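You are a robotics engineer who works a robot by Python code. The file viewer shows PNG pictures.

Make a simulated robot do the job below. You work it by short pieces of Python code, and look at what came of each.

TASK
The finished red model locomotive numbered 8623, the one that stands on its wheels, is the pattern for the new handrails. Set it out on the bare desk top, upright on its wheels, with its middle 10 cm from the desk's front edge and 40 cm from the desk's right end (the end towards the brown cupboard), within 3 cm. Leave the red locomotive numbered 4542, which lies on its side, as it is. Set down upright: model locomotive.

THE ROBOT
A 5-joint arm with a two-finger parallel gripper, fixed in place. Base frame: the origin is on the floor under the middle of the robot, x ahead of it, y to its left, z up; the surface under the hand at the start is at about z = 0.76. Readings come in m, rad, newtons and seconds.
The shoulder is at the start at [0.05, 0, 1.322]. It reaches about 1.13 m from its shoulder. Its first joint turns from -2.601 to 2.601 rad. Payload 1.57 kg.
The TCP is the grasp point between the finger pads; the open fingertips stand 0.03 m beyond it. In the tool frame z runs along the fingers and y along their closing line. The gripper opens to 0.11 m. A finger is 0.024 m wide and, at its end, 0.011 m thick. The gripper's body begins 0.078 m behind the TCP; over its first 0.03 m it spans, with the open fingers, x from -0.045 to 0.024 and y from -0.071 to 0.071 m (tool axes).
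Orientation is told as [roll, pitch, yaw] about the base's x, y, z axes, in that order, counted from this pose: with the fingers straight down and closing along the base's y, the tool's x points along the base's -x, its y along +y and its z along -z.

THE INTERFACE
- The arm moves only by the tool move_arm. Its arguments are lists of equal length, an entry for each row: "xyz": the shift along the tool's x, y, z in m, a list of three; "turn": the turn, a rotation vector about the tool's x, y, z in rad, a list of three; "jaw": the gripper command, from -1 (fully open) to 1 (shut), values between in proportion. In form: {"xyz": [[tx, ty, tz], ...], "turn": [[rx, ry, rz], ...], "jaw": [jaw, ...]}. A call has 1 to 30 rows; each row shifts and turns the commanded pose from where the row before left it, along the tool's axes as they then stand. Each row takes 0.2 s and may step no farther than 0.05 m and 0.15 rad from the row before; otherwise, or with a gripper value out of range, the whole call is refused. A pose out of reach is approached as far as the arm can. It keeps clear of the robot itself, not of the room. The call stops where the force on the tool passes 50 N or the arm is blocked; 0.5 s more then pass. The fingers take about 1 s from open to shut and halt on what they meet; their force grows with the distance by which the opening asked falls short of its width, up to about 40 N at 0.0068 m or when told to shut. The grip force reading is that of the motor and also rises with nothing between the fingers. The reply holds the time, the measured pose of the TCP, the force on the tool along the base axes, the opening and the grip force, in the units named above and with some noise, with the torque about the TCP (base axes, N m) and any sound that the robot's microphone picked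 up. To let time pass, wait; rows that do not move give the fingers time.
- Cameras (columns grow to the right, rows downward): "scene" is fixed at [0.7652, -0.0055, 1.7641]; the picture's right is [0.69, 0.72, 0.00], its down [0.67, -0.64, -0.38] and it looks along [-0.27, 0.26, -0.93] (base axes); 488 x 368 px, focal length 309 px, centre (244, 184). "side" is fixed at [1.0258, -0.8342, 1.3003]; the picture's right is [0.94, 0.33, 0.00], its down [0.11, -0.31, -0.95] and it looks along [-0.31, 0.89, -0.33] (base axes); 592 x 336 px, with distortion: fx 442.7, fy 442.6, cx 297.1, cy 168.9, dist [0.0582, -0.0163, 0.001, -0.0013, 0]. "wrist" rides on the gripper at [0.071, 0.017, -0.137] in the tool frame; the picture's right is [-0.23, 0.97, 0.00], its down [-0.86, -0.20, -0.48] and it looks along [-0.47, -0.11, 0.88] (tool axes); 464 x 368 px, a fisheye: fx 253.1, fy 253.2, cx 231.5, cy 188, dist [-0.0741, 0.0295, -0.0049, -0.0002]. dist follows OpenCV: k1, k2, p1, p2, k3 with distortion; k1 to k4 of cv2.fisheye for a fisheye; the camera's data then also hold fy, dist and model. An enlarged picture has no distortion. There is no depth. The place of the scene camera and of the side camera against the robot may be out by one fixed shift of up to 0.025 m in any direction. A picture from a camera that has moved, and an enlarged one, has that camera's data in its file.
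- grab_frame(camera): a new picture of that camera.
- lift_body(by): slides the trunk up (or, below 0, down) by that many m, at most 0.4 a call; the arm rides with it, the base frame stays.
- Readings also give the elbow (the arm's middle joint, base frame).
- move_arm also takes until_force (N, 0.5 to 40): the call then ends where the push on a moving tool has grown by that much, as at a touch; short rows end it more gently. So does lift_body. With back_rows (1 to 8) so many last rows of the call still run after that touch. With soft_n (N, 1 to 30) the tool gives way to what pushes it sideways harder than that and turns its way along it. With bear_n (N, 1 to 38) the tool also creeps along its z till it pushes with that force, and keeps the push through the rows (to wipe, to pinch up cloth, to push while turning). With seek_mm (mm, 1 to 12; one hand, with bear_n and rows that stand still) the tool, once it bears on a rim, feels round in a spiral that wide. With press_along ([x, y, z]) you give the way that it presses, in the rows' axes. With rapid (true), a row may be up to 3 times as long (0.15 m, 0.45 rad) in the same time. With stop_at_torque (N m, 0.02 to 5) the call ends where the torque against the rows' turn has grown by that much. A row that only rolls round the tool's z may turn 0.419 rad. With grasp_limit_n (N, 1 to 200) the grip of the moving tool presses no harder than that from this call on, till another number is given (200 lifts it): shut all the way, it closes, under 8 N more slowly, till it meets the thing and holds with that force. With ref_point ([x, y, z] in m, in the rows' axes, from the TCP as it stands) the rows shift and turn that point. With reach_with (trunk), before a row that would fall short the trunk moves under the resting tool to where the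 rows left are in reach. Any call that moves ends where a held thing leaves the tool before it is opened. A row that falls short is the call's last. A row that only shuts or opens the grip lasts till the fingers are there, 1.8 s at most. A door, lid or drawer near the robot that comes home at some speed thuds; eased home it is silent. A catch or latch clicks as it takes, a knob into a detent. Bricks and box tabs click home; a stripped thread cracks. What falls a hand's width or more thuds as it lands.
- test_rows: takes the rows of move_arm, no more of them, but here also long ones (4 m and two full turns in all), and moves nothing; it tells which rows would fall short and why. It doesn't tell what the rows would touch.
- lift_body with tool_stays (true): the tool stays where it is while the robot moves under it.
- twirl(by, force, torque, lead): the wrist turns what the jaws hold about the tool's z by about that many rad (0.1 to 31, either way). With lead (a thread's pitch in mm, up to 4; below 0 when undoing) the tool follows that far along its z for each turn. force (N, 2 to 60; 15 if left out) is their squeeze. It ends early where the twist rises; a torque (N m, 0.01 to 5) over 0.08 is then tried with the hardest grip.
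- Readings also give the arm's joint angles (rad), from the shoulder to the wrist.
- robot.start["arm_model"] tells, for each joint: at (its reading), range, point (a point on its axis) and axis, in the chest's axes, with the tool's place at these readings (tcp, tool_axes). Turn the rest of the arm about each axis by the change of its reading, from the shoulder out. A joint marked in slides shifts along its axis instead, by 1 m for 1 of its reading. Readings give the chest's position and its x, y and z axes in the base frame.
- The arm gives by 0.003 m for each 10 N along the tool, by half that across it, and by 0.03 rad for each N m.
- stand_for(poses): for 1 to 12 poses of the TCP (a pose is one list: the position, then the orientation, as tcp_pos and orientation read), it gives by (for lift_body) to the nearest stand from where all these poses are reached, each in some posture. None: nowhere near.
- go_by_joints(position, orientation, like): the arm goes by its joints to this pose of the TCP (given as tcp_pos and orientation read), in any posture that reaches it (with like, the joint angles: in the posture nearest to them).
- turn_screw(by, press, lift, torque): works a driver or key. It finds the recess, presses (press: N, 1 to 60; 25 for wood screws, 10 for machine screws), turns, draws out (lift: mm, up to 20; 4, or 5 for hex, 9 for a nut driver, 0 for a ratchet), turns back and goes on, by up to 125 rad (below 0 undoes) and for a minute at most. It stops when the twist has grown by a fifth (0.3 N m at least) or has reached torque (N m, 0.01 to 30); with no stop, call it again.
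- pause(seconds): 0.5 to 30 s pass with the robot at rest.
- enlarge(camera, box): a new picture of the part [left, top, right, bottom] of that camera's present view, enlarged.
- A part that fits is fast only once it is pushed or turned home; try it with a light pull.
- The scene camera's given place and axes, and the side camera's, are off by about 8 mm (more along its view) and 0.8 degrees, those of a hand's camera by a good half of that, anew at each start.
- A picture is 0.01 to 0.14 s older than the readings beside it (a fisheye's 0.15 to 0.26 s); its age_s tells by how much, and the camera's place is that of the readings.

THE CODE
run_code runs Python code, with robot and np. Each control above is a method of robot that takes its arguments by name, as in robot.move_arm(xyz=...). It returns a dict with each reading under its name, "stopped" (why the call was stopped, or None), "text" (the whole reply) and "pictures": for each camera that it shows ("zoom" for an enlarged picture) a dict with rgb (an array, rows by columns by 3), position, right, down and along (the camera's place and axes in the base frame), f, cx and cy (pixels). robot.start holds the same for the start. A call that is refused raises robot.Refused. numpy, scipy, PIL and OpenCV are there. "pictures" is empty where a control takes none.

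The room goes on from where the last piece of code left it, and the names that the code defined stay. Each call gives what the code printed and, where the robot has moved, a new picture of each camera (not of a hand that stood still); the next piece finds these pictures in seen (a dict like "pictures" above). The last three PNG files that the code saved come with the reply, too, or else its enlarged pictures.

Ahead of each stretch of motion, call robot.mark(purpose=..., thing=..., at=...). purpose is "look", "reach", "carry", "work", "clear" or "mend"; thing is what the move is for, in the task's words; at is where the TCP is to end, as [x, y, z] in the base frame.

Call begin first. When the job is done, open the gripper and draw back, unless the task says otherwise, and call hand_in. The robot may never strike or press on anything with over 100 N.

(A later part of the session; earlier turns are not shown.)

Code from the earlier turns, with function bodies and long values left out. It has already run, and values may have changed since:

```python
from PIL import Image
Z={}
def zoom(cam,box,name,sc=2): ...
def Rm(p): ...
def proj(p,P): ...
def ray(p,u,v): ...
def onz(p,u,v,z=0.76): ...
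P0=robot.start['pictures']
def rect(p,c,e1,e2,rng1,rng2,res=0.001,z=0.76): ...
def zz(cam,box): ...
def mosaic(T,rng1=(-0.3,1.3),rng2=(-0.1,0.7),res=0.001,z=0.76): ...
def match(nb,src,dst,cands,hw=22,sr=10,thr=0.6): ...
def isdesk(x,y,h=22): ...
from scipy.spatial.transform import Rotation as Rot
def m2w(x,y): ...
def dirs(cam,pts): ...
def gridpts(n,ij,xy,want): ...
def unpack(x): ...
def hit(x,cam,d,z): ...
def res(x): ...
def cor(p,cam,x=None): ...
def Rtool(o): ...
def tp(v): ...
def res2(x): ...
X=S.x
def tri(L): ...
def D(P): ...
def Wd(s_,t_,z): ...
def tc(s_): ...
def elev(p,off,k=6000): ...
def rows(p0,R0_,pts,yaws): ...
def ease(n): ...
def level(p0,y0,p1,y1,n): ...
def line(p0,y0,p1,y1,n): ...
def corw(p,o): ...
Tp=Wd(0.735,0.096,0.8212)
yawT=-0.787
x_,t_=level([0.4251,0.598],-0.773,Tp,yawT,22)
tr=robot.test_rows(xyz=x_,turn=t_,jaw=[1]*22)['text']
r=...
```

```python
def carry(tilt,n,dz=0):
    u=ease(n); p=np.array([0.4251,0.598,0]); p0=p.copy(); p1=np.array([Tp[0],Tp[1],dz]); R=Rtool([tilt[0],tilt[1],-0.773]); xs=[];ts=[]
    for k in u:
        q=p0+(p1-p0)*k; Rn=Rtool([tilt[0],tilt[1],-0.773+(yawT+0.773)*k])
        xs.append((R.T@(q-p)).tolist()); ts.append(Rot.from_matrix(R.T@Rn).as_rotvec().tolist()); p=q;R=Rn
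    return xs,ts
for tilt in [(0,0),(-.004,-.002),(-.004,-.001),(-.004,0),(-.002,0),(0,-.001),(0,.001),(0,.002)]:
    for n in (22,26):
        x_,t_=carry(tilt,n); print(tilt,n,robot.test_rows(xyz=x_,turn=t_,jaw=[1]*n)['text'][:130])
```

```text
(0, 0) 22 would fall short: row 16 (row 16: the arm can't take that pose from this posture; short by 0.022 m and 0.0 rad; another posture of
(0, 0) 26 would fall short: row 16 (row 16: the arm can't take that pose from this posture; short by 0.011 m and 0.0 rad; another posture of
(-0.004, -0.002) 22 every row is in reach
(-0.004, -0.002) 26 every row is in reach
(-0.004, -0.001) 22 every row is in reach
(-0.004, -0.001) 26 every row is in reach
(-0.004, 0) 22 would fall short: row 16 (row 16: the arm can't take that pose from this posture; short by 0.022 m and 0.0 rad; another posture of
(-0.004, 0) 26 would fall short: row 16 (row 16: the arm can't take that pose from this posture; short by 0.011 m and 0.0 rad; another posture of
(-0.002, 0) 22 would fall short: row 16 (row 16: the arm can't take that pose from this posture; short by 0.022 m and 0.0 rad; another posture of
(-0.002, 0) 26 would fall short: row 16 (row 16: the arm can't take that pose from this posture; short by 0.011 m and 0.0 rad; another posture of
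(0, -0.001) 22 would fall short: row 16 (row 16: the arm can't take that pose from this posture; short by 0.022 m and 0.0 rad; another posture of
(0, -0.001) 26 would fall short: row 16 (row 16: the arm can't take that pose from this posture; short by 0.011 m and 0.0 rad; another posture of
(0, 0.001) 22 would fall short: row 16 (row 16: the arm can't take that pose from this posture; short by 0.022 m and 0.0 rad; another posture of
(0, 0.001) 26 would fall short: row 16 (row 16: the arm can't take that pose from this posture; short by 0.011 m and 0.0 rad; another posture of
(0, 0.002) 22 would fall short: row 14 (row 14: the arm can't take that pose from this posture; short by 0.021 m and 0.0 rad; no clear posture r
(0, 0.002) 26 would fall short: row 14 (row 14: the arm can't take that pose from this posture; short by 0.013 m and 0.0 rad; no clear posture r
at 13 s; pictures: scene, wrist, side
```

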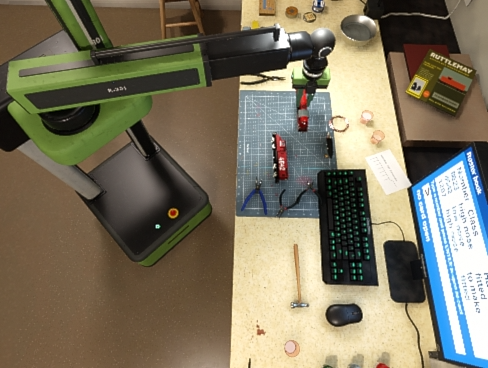

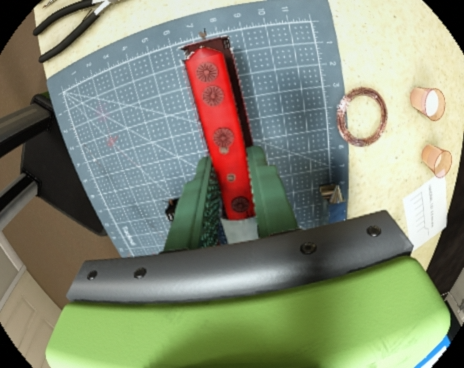

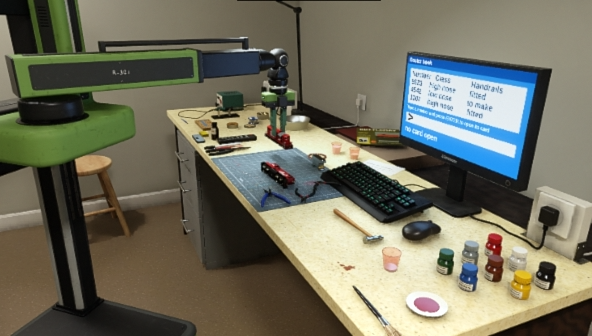

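```python
ok=[]
for dz in np.arange(-0.003,0.0031,0.0005):
    x_,t_=carry((-.004,-.002),24,dz)
    if 'every row' in robot.test_rows(xyz=x_,turn=t_,jaw=[1]*24)['text']: ok.append(dz)
print(np.array(ok))
x_,t_=carry((-.004,-.002),24,ok[len(ok)//2])
robot.mark(purpose='carry',thing='red model locomotive 8623',at=[float(v) for v in Tp])
r=robot.move_arm(xyz=x_,turn=t_,jaw=[1]*24); print(r['text'])
print(Tp,D(np.array(r['tcp_pos'])))
zoom('side',[255,165,425,285],'s3'); zoom('wrist',[150,80,330,260],'w4'); zoom('scene',[205,215,345,355],'c3')
```

```text
[-0.002  -0.0015 -0.001  -0.0005  0.      0.0005]
t: 17.3
tcp_pos: [0.7359, 0.115, 0.8935]
orientation: [0.0, 0.0, -0.782]
force: [0.0, -0.8, -0.1]
moment: [0.0, -0.05, 0.02]
width: 0.0047
grasp_force: 0.0
joint angles: [-0.166, 0.0, 0.0, 0.176, 0.0, -1.571, 0.946]
elbow: [0.6363, 0.0979, 1.1299]
joints allow a turn about the tool's z of: [1.92, -3.84]
trunk travel left (down, up): [-0.626, 0.344]
chest position: [0.0003, -0.0005, 1.1308]
chest axes: [[1.0, 0.0, 0.0001], [0.0, 1.0, 0.0], [-0.0001, 0.0, 1.0]]
stops so far: 1
stopped in row 22: the held thing left the tool; the commanded pose is now the measured one
[0.7495 0.0968 0.8212] [0.7125 0.0991 0.8935]
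s3 (335, 592, 3) {'f': 1239.8, 'cx': 176.3, 'cy': 10.9}
w4 (464, 464, 3) {'f': 567.4, 'cx': 207.2, 'cy': 283.1}
c3 (368, 488, 3) {'f': 812.2, 'cx': 162.5, 'cy': -81.5}
at 17 s; pictures: scene, wrist, side, s3.png, w4.png, c3.png
```

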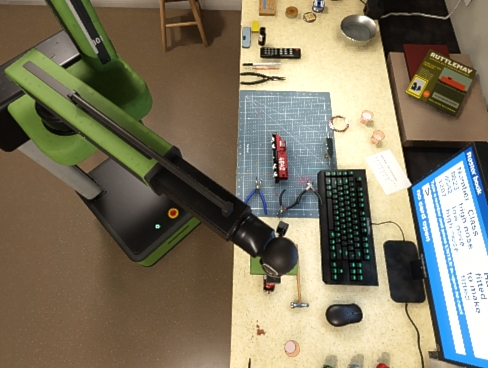

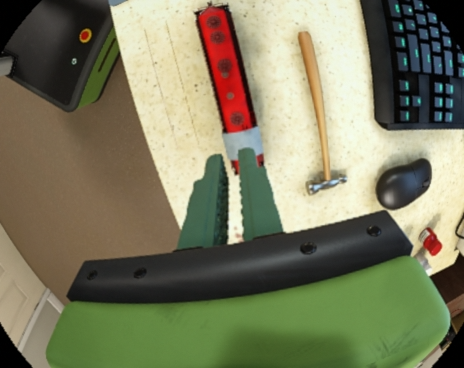

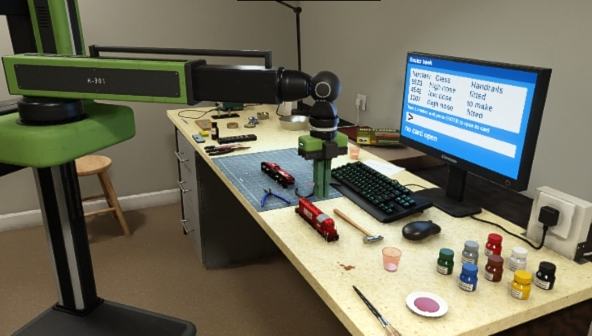

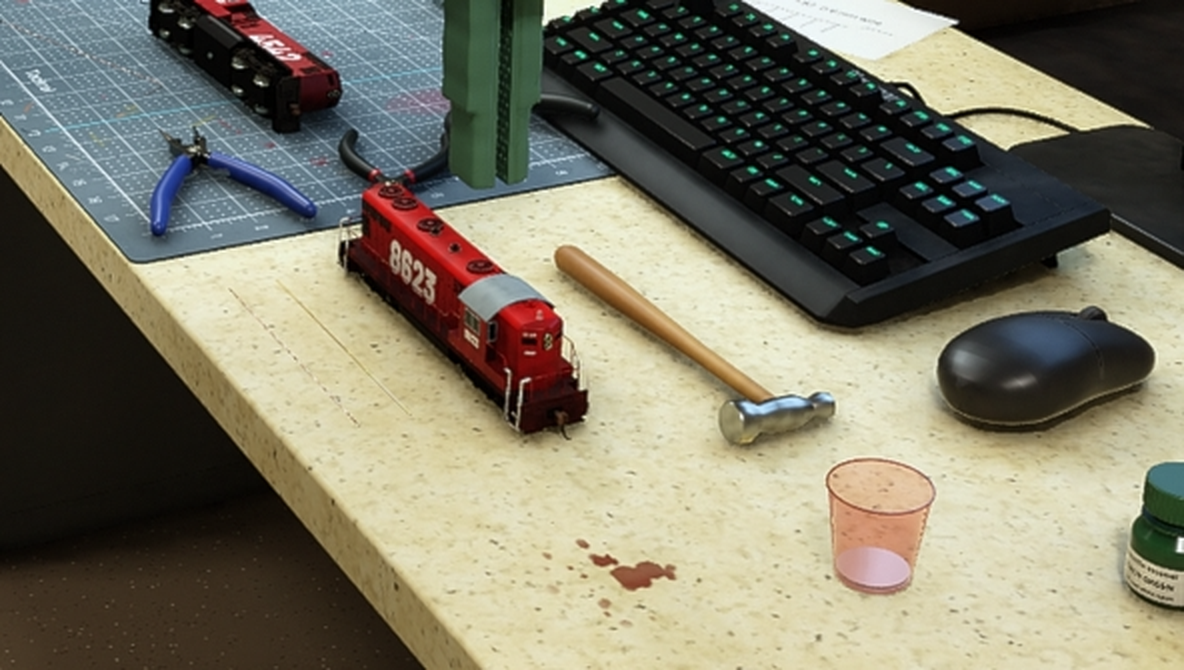

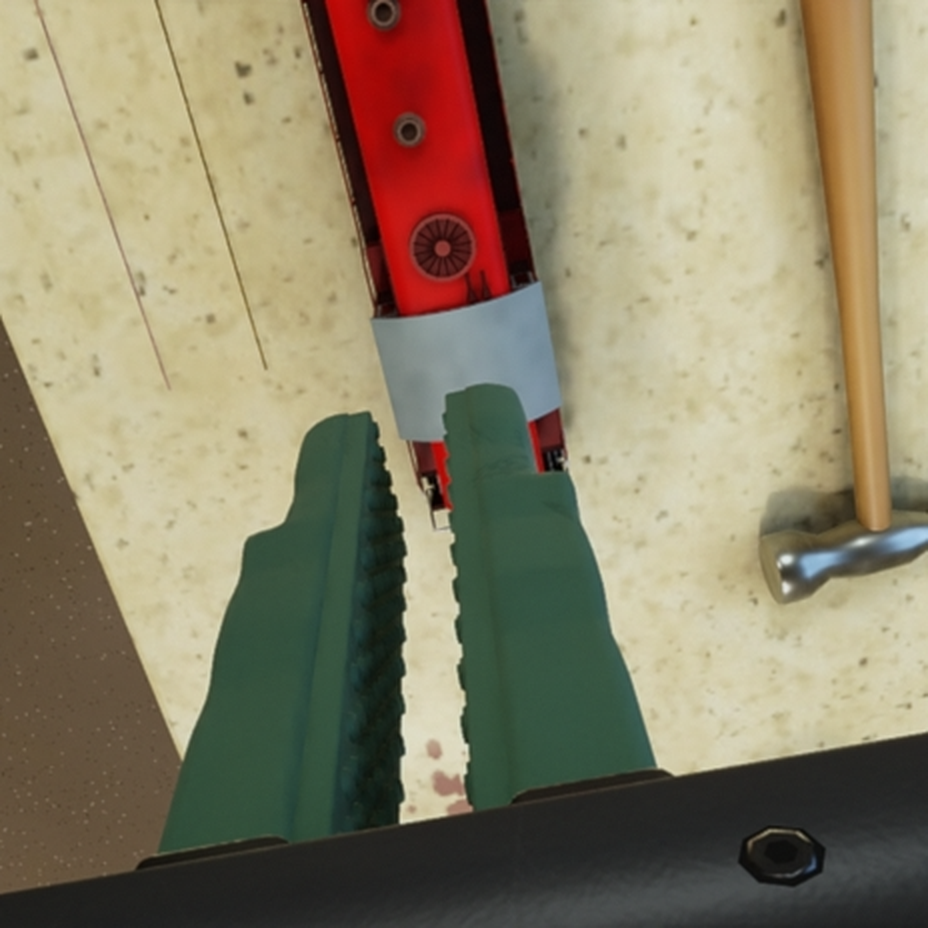

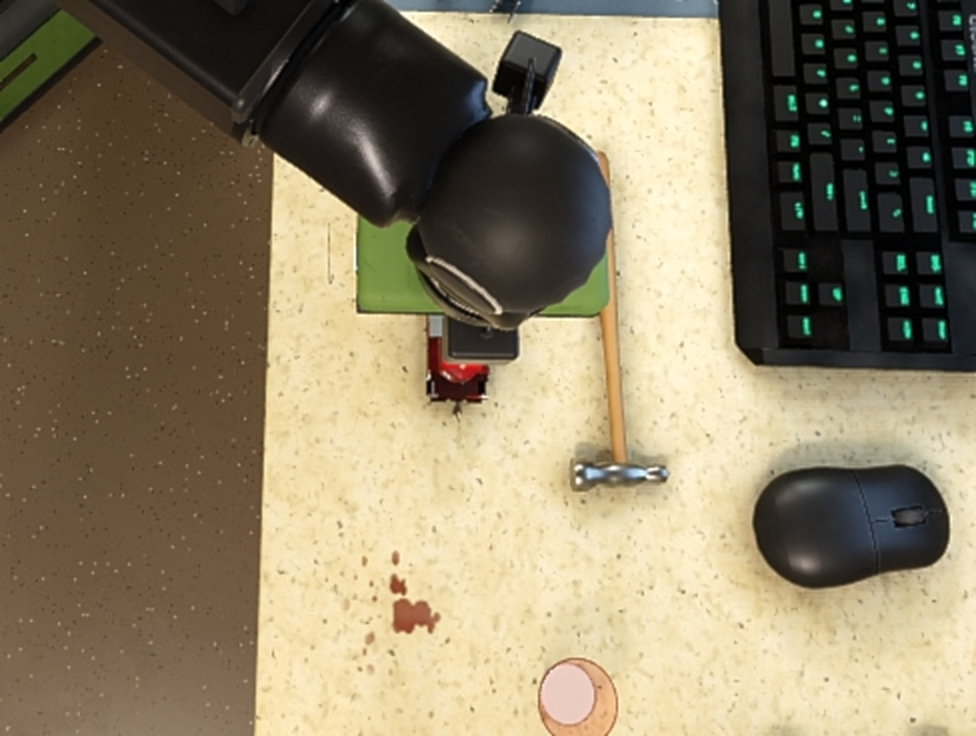

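```python
zoom('side',[285,192,350,247],'s5'); zoom('wrist',[150,0,320,185],'w5'); zoom('scene',[245,265,305,310],'c5')
```

```text
s5 (335, 592, 3) {'f': 2700.0, 'cx': 171.6, 'cy': -140.6}
w5 (464, 464, 3) {'f': 450.9, 'cx': 221.9, 'cy': 469.2}
c5 (368, 488, 3) {'f': 2513.0, 'cx': -8.1, 'cy': -657.8}
at 17 s; pictures: s5.png, w5.png, c5.png
```

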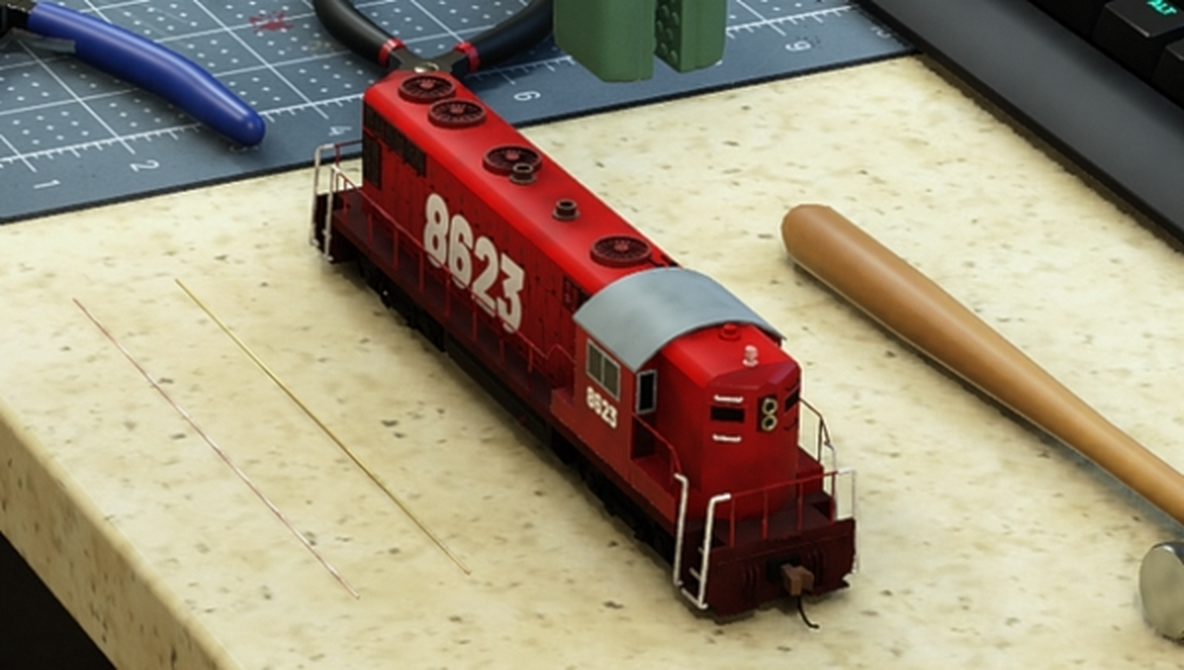

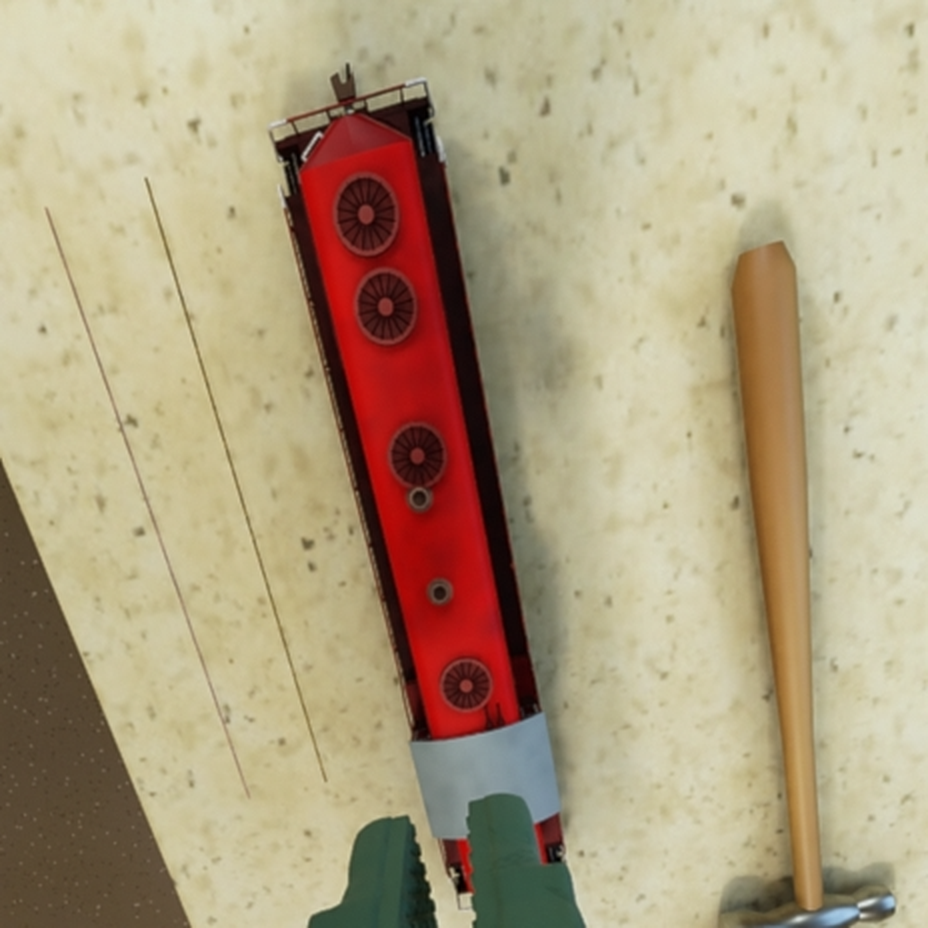

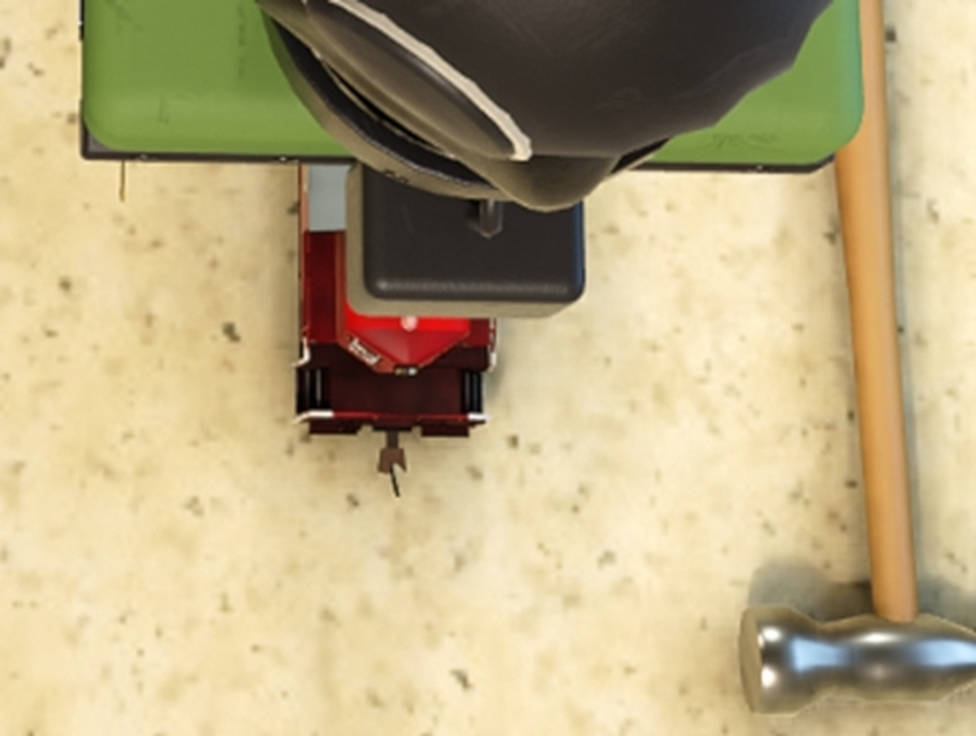

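```python
w5=corw(Z['w5'],r['orientation']); s5=cor(Z['s5'],'side'); c5=cor(Z['c5'],'scene')
F=[]
for n,uw,us in [('fan1',(366,214),(427,85)),('fan2',(386,306),(458,110)),('fan3',(417,455),(513,157)),('stack2',(440,591),(566,204)),('fan4',(466,686),(621,248))]:
    P,e=tri([(w5,uw[0]/2-.25,uw[1]/2-.25),(s5,us[0]/2-.25,us[1]/2-.25)]); print(n,D(P),e,D(onz(w5,uw[0]/2-.25,uw[1]/2-.25,.8104)),D(onz(s5,us[0]/2-.25,us[1]/2-.25,.8104)))
    if n[0]=='f':F.append(D(P))
P,e=tri([(c5,392/2-.25,458/2-.25),(s5,797/2-.25,572/2-.25)]);print('coupler',D(P),e)
F=np.array(F); k=np.polyfit(F[:,0],F[:,1],1); sm_=F[:,0].mean()+(0.151-np.mean([.0813,.0963,.1227,.1729])); print(k,sm_,np.polyval(k,sm_))
```

```text
fan1 [0.6    0.1063 0.8104] [0.0007, 0.0007] [0.6004 0.107  0.8104] [0.5995 0.1058 0.8104]
fan2 [0.6151 0.1066 0.8104] [0.0007, 0.0007] [0.6154 0.1072 0.8104] [0.6146 0.1061 0.8104]
fan3 [0.6421 0.1067 0.8104] [0.0007, 0.0007] [0.6425 0.1073 0.8104] [0.6418 0.106  0.8104]
stack2 [0.6699 0.1055 0.8113] [0.0009, 0.0009] [0.6704 0.1063 0.8104] [0.6679 0.1056 0.8104]
fan4 [0.6924 0.107  0.8105] [0.0009, 0.0009] [0.6928 0.1078 0.8104] [0.6919 0.1062 0.8104]
coupler [0.7689 0.1067 0.7727] [0.0001, 0.0001]
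[0.0062 0.1027] 0.6701048652968877 0.10685788476497787
at 17 s; pictures: none, as the robot has not moved
```

```python
G2=Wd(0.670,0.1068,0.8208); yaw2=-0.7845
robot.mark(purpose='mend',thing='red model locomotive 8623, grip anew after the slip',at=[float(v) for v in G2])
x_,t_=level(r['tcp_pos'],r['orientation'][2],G2,yaw2,5)
J=[float(v) for v in np.linspace(0.6,0.05,5)]
tr=robot.test_rows(xyz=x_,turn=t_,jaw=J)['text']; print(tr)
if 'every row' in tr:
    r=robot.move_arm(xyz=x_,turn=t_,jaw=J); print(r['text']); print(D(np.array(r['tcp_pos'])))
    if r['stopped'] is None and r['width']>0.045 and np.linalg.norm(np.array(r['tcp_pos'][:2])-G2[:2])<0.003:
        r=robot.lift_body(by=float(G2[2]-(r['tcp_pos'][2]+0.8935)/2)); print(r['text']); print(D(np.array(r['tcp_pos'])))
        if r['stopped'] is None:
            r=robot.move_arm(xyz=[[0,0,0]],turn=[[0,0,0]],jaw=[1],grasp_limit_n=30); print(r['text']); print(D(np.array(r['tcp_pos'])))
zoom('side',[285,192,350,247],'s6'); zoom('wrist',[150,80,330,260],'w6')
```

```text
every row is in reach
t: 18.8
tcp_pos: [0.7116, 0.1506, 0.8937]
orientation: [0.0, -0.002, -0.782]
force: [0.7, 0.2, -0.1]
moment: [-0.01, -0.03, -0.02]
width: 0.0525
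grasp_force: 0.1
joint angles: [-0.225, 0.0, 0.0, 0.159, -0.002, -1.571, 1.007]
elbow: [0.6144, 0.1277, 1.1283]
joints allow a turn about the tool's z of: [1.92, -4.014]
trunk travel left (down, up): [-0.626, 0.344]
chest position: [0.0003, -0.0005, 1.1308]
chest axes: [[1.0, 0.0, 0.0001], [0.0, 1.0, 0.0], [-0.0001, 0.0, 1.0]]
stops so far: 1
[0.6702 0.1069 0.8937]
t: 20.2
tcp_pos: [0.7119, 0.1506, 0.8198]
orientation: [0.0, -0.002, -0.782]
force: [0.3, -1.1, 0.2]
moment: [0.01, 0.02, 0.0]
width: 0.0525
grasp_force: 0.1
joint angles: [-0.225, 0.0, 0.0, 0.159, -0.002, -1.571, 1.007]
elbow: [0.6157, 0.1301, 1.0586]
trunk travel left (down, up): [-0.554, 0.416]
chest position: [0.0005, 0.0002, 1.0576]
chest axes: [[1.0, 0.0, 0.0001], [0.0, 1.0, 0.0], [-0.0001, 0.0, 1.0]]
stops so far: 1
[0.6704 0.1071 0.8198]
t: 21.8
tcp_pos: [0.7119, 0.1518, 0.8199]
orientation: [-0.001, 0.0, -0.782]
force: [0.7, -0.1, 1.0]
mean force: [-0.14, -0.11, 0.0]
moment: [-0.01, 0.01, -0.03]
width: 0.0218
grasp_force: 28.2
joint angles: [-0.225, 0.0, 0.0, 0.159, -0.002, -1.571, 1.005]
elbow: [0.6157, 0.1301, 1.0586]
joints allow a turn about the tool's z of: [1.92, -4.014]
trunk travel left (down, up): [-0.554, 0.416]
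chest position: [0.0008, 0.0003, 1.058]
chest axes: [[1.0, 0.0, -0.0002], [0.0, 1.0, -0.0001], [0.0002, 0.0001, 1.0]]
stops so far: 1
[0.6695 0.108  0.8199]
s6 (335, 592, 3) {'f': 2700.0, 'cx': 171.6, 'cy': -140.6}
w6 (464, 464, 3) {'f': 567.4, 'cx': 207.2, 'cy': 283.1}
at 22 s; pictures: scene, wrist, side, s6.png, w6.png
```

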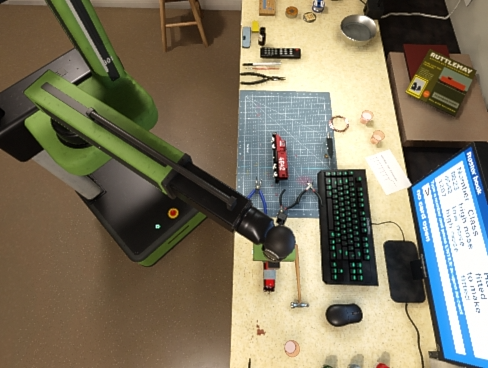

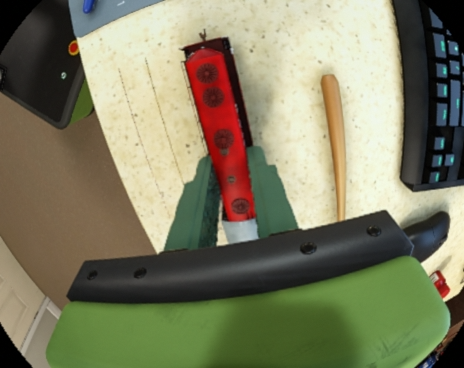

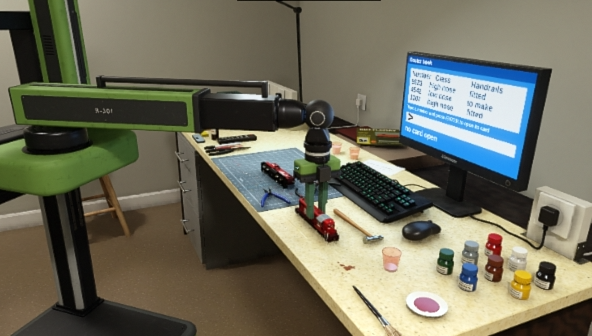

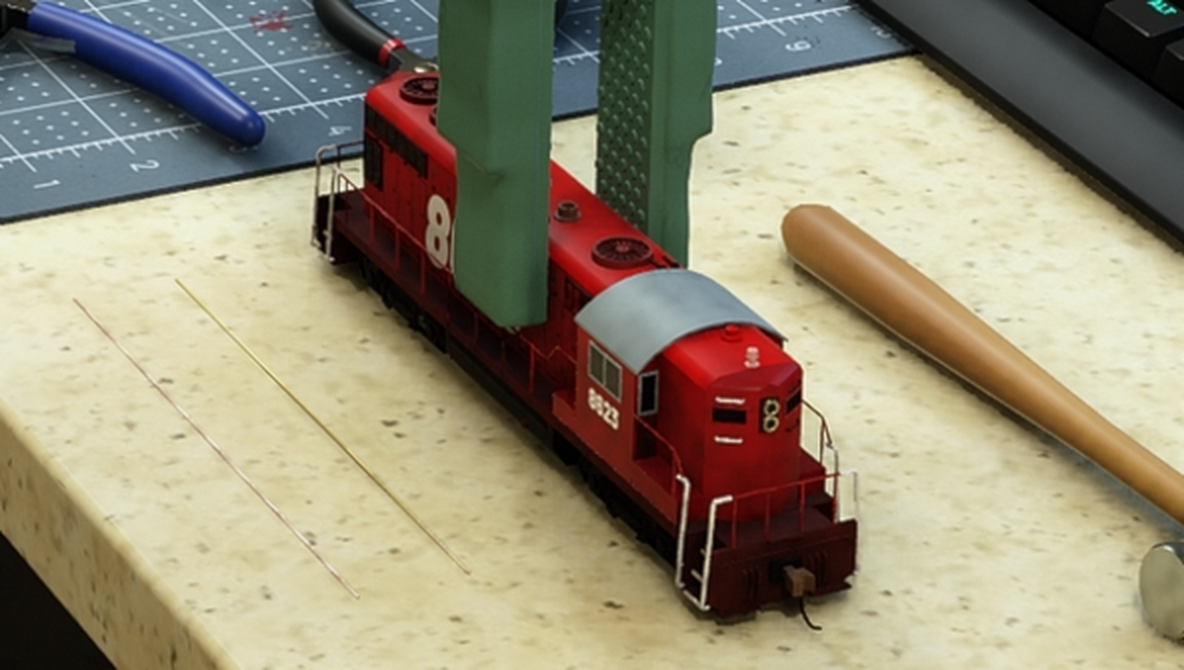

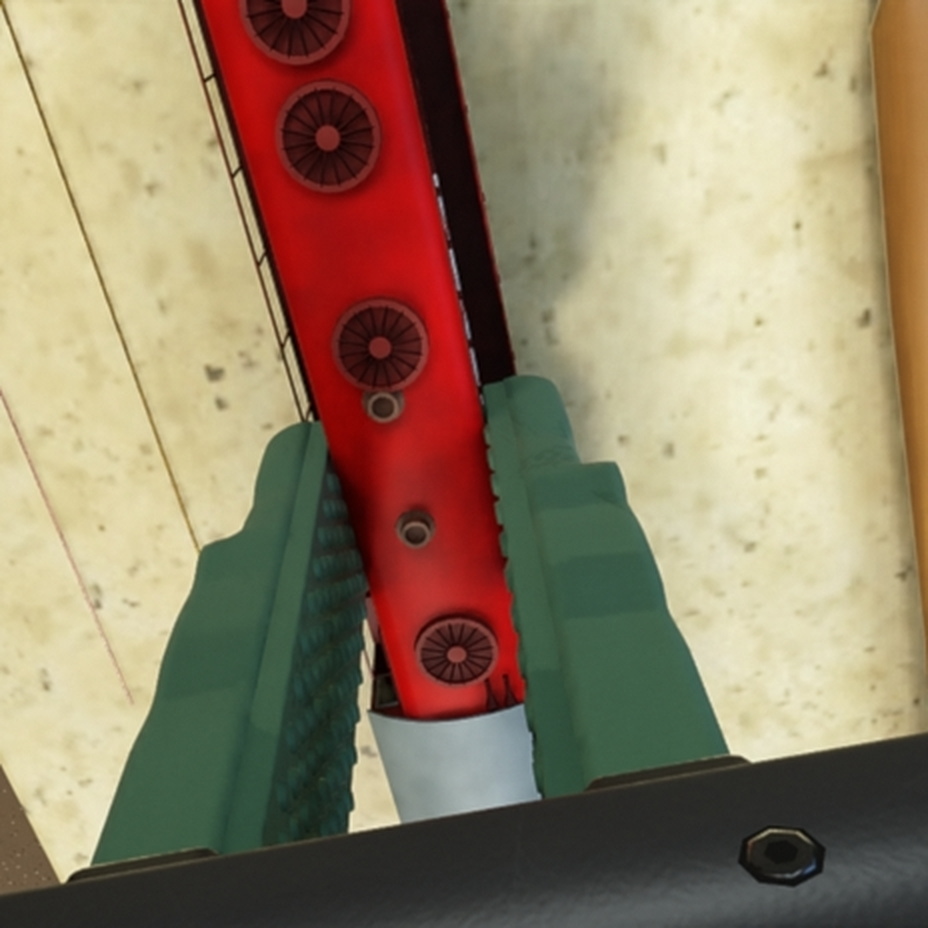

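```python
Tp=Wd(0.735,0.096,0.82)
x_,t_=level(Wd(0.6705,0.107,0),-0.782,Tp,-0.785,8)
tr=robot.test_rows(xyz=x_,turn=t_,jaw=[1]*8)['text']; print(tr)
if 'every row' in tr:
    robot.mark(purpose='carry',thing='red model locomotive 8623',at=[float(v) for v in Tp])
    r=robot.lift_body(by=0.01); print(r['text'])
    if r['stopped'] is None and r['width']>0.02:
        r=robot.move_arm(xyz=x_,turn=t_,jaw=[1]*8); print(r['text'])
        if r['stopped'] is None and r['width']>0.02:
            r=robot.lift_body(by=-0.011,until_force=3.0); print(r['text'])
print(D(np.array(r['tcp_pos'])))
zoom('side',[295,200,370,262],'s7'); zoom('wrist',[150,80,330,260],'w7')
```

```text
every row is in reach
t: 22.7
tcp_pos: [0.7123, 0.1506, 0.8319]
orientation: [-0.001, 0.0, -0.782]
force: [-0.5, 0.0, -3.4]
moment: [0.04, -0.03, -0.02]
width: 0.0218
grasp_force: 26.9
joint angles: [-0.225, 0.0, 0.0, 0.159, -0.002, -1.571, 1.005]
elbow: [0.6119, 0.13, 1.0701]
trunk travel left (down, up): [-0.564, 0.406]
chest position: [-0.0005, 0.0001, 1.0698]
chest axes: [[1.0, 0.0, -0.0001], [0.0, 1.0, -0.0001], [0.0001, 0.0001, 1.0]]
stops so far: 1
t: 24.7
tcp_pos: [0.7508, 0.097, 0.8311]
orientation: [-0.001, 0.0, -0.782]
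force: [-0.3, 0.1, -2.7]
moment: [0.02, 0.03, 0.02]
width: 0.0218
grasp_force: 27.4
joint angles: [-0.14, 0.0, 0.0, 0.187, 0.0, -1.571, 0.92]
elbow: [0.6503, 0.0846, 1.0716]
joints allow a turn about the tool's z of: [2.094, -3.84]
trunk travel left (down, up): [-0.564, 0.406]
chest position: [-0.0004, -0.0, 1.0698]
chest axes: [[1.0, 0.0, -0.0002], [0.0, 1.0, 0.0], [0.0002, 0.0, 1.0]]
stops so far: 1
t: 26.4
tcp_pos: [0.7499, 0.0966, 0.821]
orientation: [-0.001, 0.0, -0.782]
force: [0.4, -0.8, -3.3]
moment: [0.02, 0.03, -0.01]
width: 0.0218
grasp_force: 27.8
joint angles: [-0.138, 0.0, 0.0, 0.187, -0.002, -1.571, 0.92]
elbow: [0.6518, 0.0842, 1.06]
trunk travel left (down, up): [-0.553, 0.417]
chest position: [0.0, -0.0003, 1.0588]
chest axes: [[1.0, 0.0, -0.0001], [0.0, 1.0, -0.0001], [0.0001, 0.0001, 1.0]]
stops so far: 1
stopped: the force on the tool changed by as much as was asked; the commanded pose is now the measured one
[0.7355 0.0962 0.821 ]
s7 (335, 592, 3) {'f': 2397.2, 'cx': 104.4, 'cy': -168.0}
w7 (464, 464, 3) {'f': 567.4, 'cx': 207.2, 'cy': 283.1}
at 26 s; pictures: scene, wrist, side, s7.png, w7.png
```

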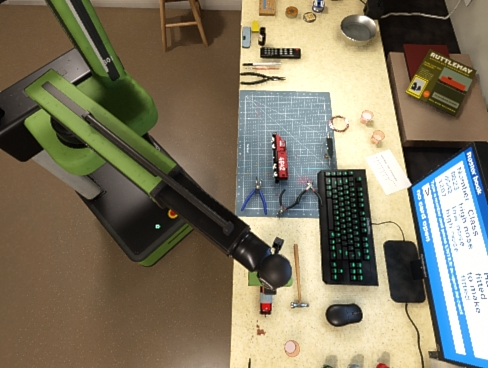

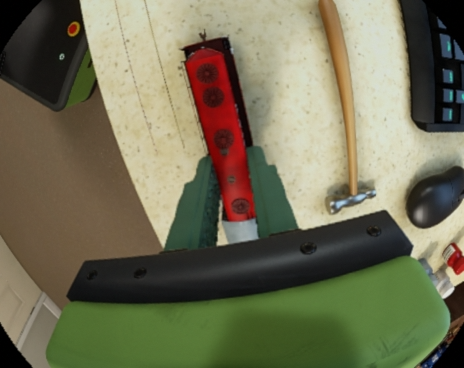

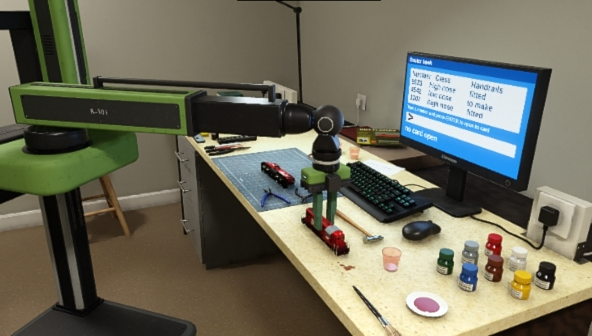

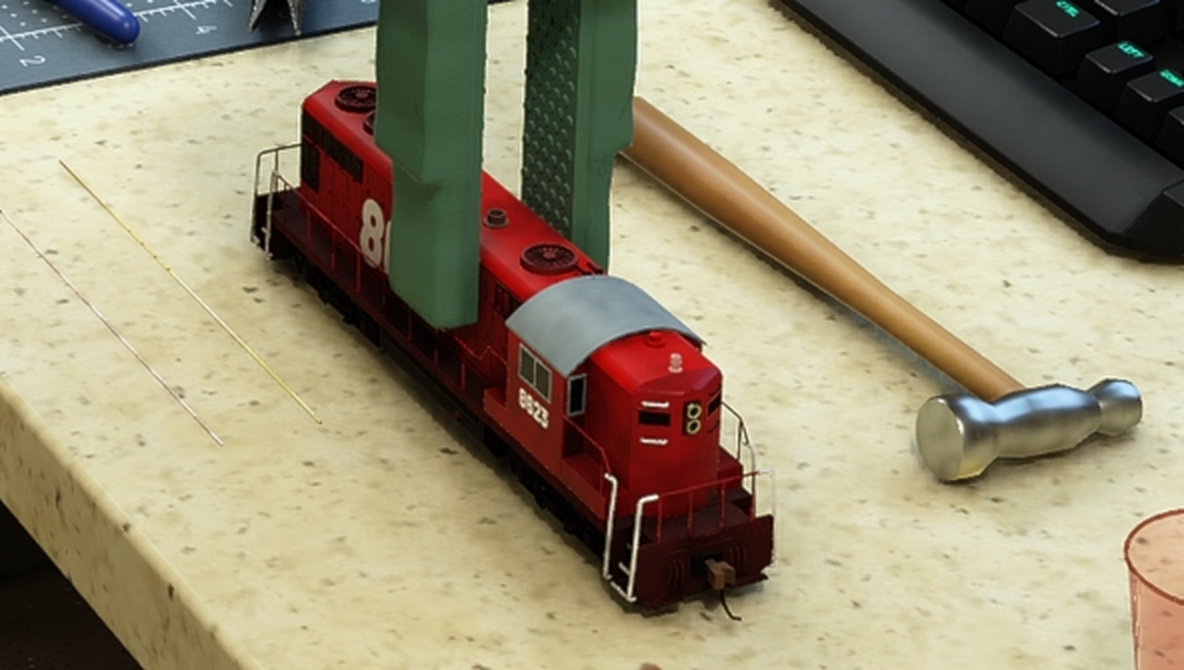

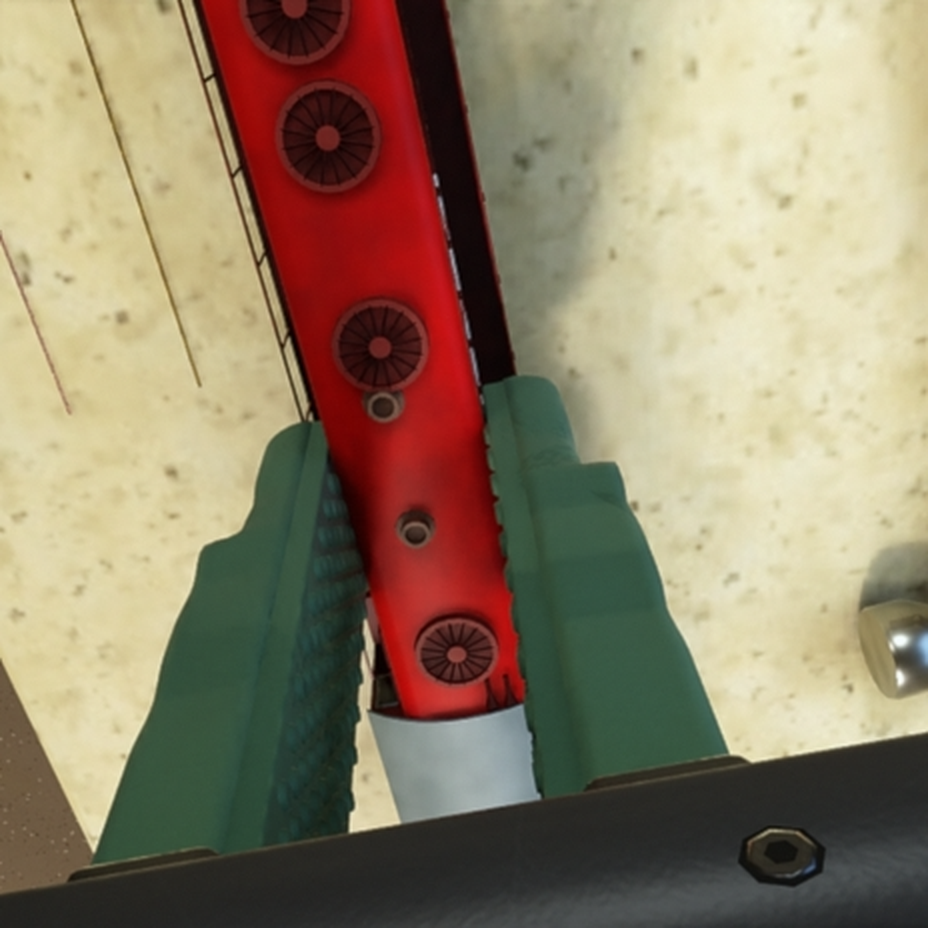

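```python
try:
    r=robot.lift_body(by=-0.001); print(r['text'])
except robot.Refused as e: print('refused',e)
robot.mark(purpose='clear',thing='red model locomotive 8623',at=[float(Tp[0]),float(Tp[1]),0.93])
r=robot.move_arm(xyz=[[0,0,0]]*3,turn=[[0,0,0]]*3,jaw=[0.5,0.0,-1.0]); print(r['text'])
if r['width']>0.05:
    r=robot.lift_body(by=0.11); print(r['text'])
zoom('side',[295,200,370,262],'s8'); zoom('wrist',[150,50,330,250],'w8'); zoom('scene',[205,215,345,355],'c8')
```

```text
t: 26.9
tcp_pos: [0.7499, 0.0965, 0.8209]
orientation: [-0.001, 0.0, -0.782]
force: [0.3, 0.9, -2.9]
moment: [-0.01, -0.01, 0.0]
width: 0.0218
grasp_force: 28.1
joint angles: [-0.138, 0.0, 0.0, 0.187, -0.002, -1.571, 0.92]
elbow: [0.651, 0.08, 1.0571]
trunk travel left (down, up): [-0.552, 0.418]
chest position: [0.0001, -0.0003, 1.0588]
chest axes: [[1.0, 0.0, -0.0002], [0.0, 1.0, -0.0001], [0.0002, 0.0001, 1.0]]
stops so far: 1
t: 28.4
tcp_pos: [0.7498, 0.0974, 0.8177]
orientation: [-0.001, 0.0, -0.782]
force: [1.3, -0.1, -0.5]
mean force: [0.13, 0.0, -0.49]
moment: [-0.01, 0.0, 0.0]
width: 0.1093
grasp_force: 0.0
joint angles: [-0.138, 0.0, 0.0, 0.187, -0.002, -1.571, 0.92]
elbow: [0.6498, 0.0829, 1.0566]
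joints allow a turn about the tool's z of: [2.094, -3.84]
trunk travel left (down, up): [-0.552, 0.418]
chest position: [-0.0006, 0.0002, 1.0573]
chest axes: [[1.0, 0.0, 0.0001], [0.0, 1.0, 0.0], [-0.0001, 0.0, 1.0]]
stops so far: 1
t: 30.1
tcp_pos: [0.7483, 0.0969, 0.931]
orientation: [-0.001, 0.0, -0.782]
force: [-0.1, -0.7, -0.1]
moment: [0.02, -0.01, 0.03]
width: 0.1093
grasp_force: 0.0
joint angles: [-0.138, 0.0, 0.0, 0.187, -0.002, -1.571, 0.92]
elbow: [0.651, 0.0852, 1.1681]
trunk travel left (down, up): [-0.662, 0.308]
chest position: [0.0003, 0.0004, 1.1676]
chest axes: [[1.0, 0.0, 0.0001], [0.0, 1.0, 0.0], [-0.0001, 0.0, 1.0]]
stops so far: 1
s8 (335, 592, 3) {'f': 2397.2, 'cx': 104.4, 'cy': -168.0}
w8 (464, 464, 3) {'f': 493.5, 'cx': 209.1, 'cy': 331.2}
c8 (368, 488, 3) {'f': 812.2, 'cx': 162.5, 'cy': -81.5}
at 30 s; pictures: scene, wrist, side, s8.png, w8.png, c8.png
```

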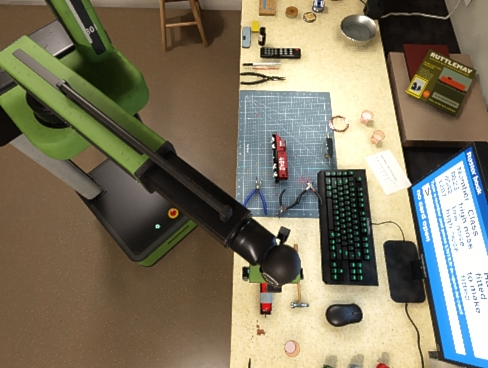

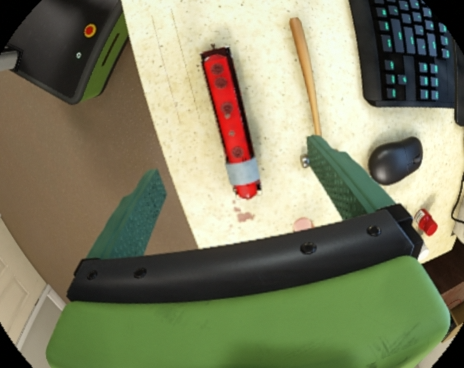

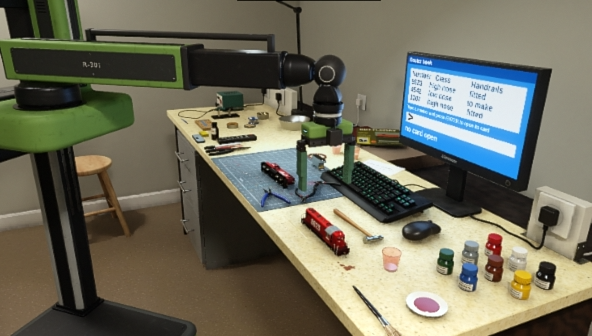

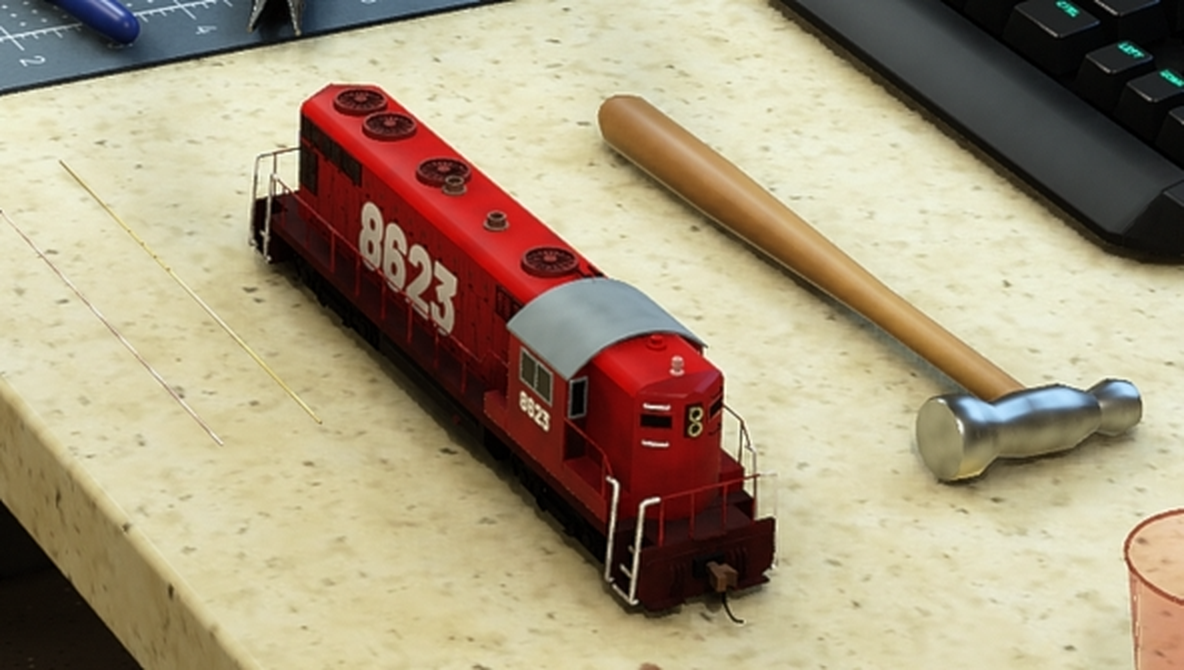

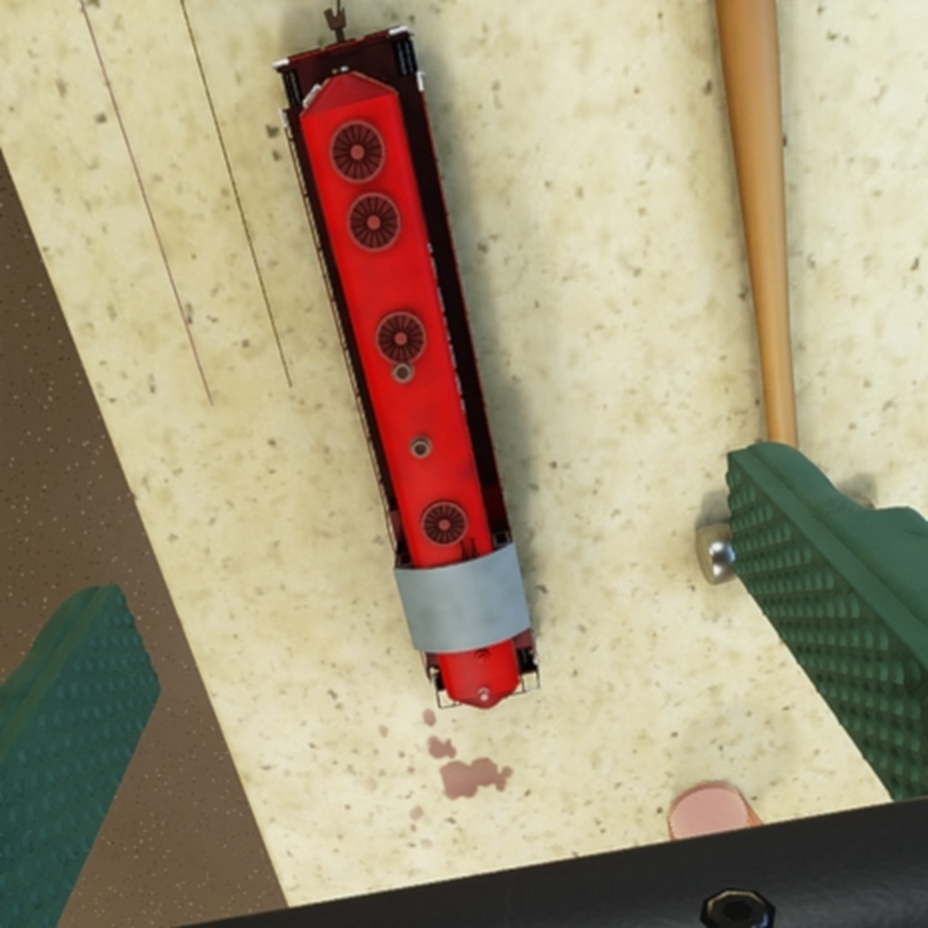

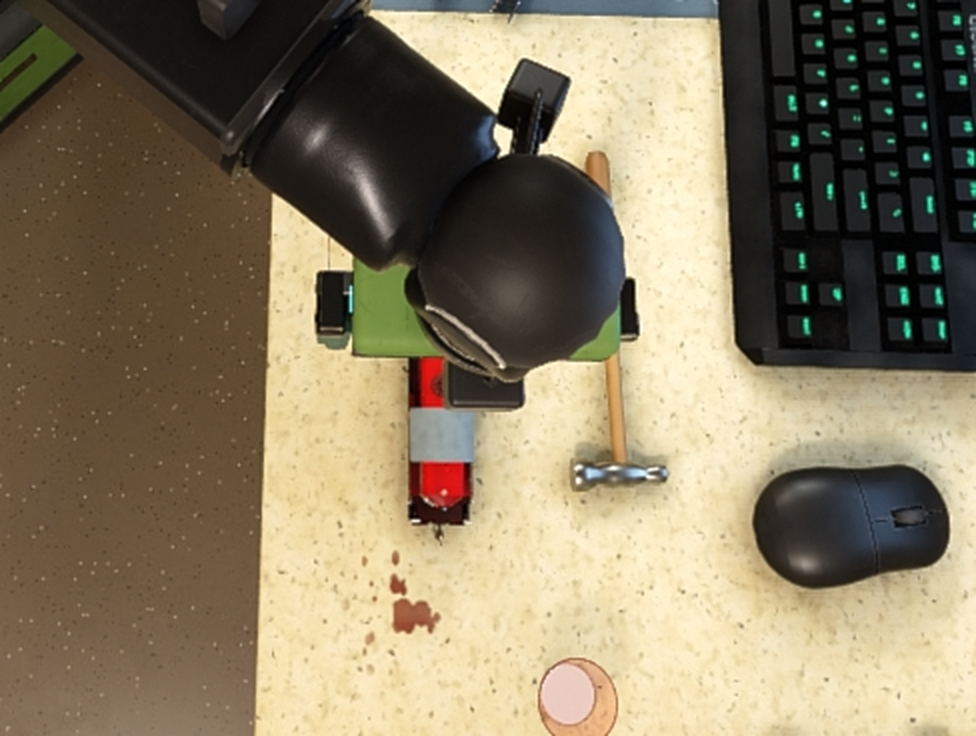

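```python
w8=corw(Z['w8'],r['orientation']); s8=cor(Z['s8'],'side')
F=np.array([D(tri([(w8,a_[0]/2-.25,a_[1]/2-.25),(s8,b_[0]/2-.25,b_[1]/2-.25)])[0]) for a_,b_ in [((357,151),(360,97)),((373,222),(390,122)),((400,338),(443,168)),((444,524),(550,258))]])
mid=F.mean(0)+[0.151-np.mean([.0813,.0963,.1227,.1729]),0,0]; print(F,mid)
fe=[D(onz(w8,u/2,v/2,X[21])) for u,v in [(3,150),(133,495),(289,905)]]; print(fe)
s2=cor(Z['s2'],'side'); re_=[D(onz(s2,u/2,v/2,X[21])) for u,v in [(1183,425),(900,533),(620,640)]]; print(re_)
print('from front',mid[1]-np.mean([f[1] for f in fe]),'from right end',np.mean([q[0] for q in re_])-mid[0])
a1=robot.grab_frame(camera='side')['pictures']['side']['rgb']
Image.fromarray(np.vstack([P0['side']['rgb'],a1])).resize((1184,1344),Image.LANCZOS).save('cmp.png')
zoom('scene',[240,80,360,200],'z2',1)
```

```text
[[0.6655 0.0955 0.8106]
 [0.6809 0.0957 0.8107]
 [0.7082 0.0958 0.8108]
 [0.7588 0.0966 0.8111]] [0.7361 0.0959 0.8108]
[array([ 0.646 , -0.0019,  0.7605]), array([ 0.7479, -0.0015,  0.7605]), array([ 0.9282, -0.0001,  0.7605])]
[array([1.1329, 0.5078, 0.7605]), array([1.1347, 0.3219, 0.7605]), array([1.1363, 0.1655, 0.7605])]
from front 0.09707233834386048 from right end 0.3985208283565149
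z2 (368, 488, 3) {'f': 947.5, 'cx': 72.3, 'cy': 318.9}
at 30 s; pictures: cmp.png, z2.png
```

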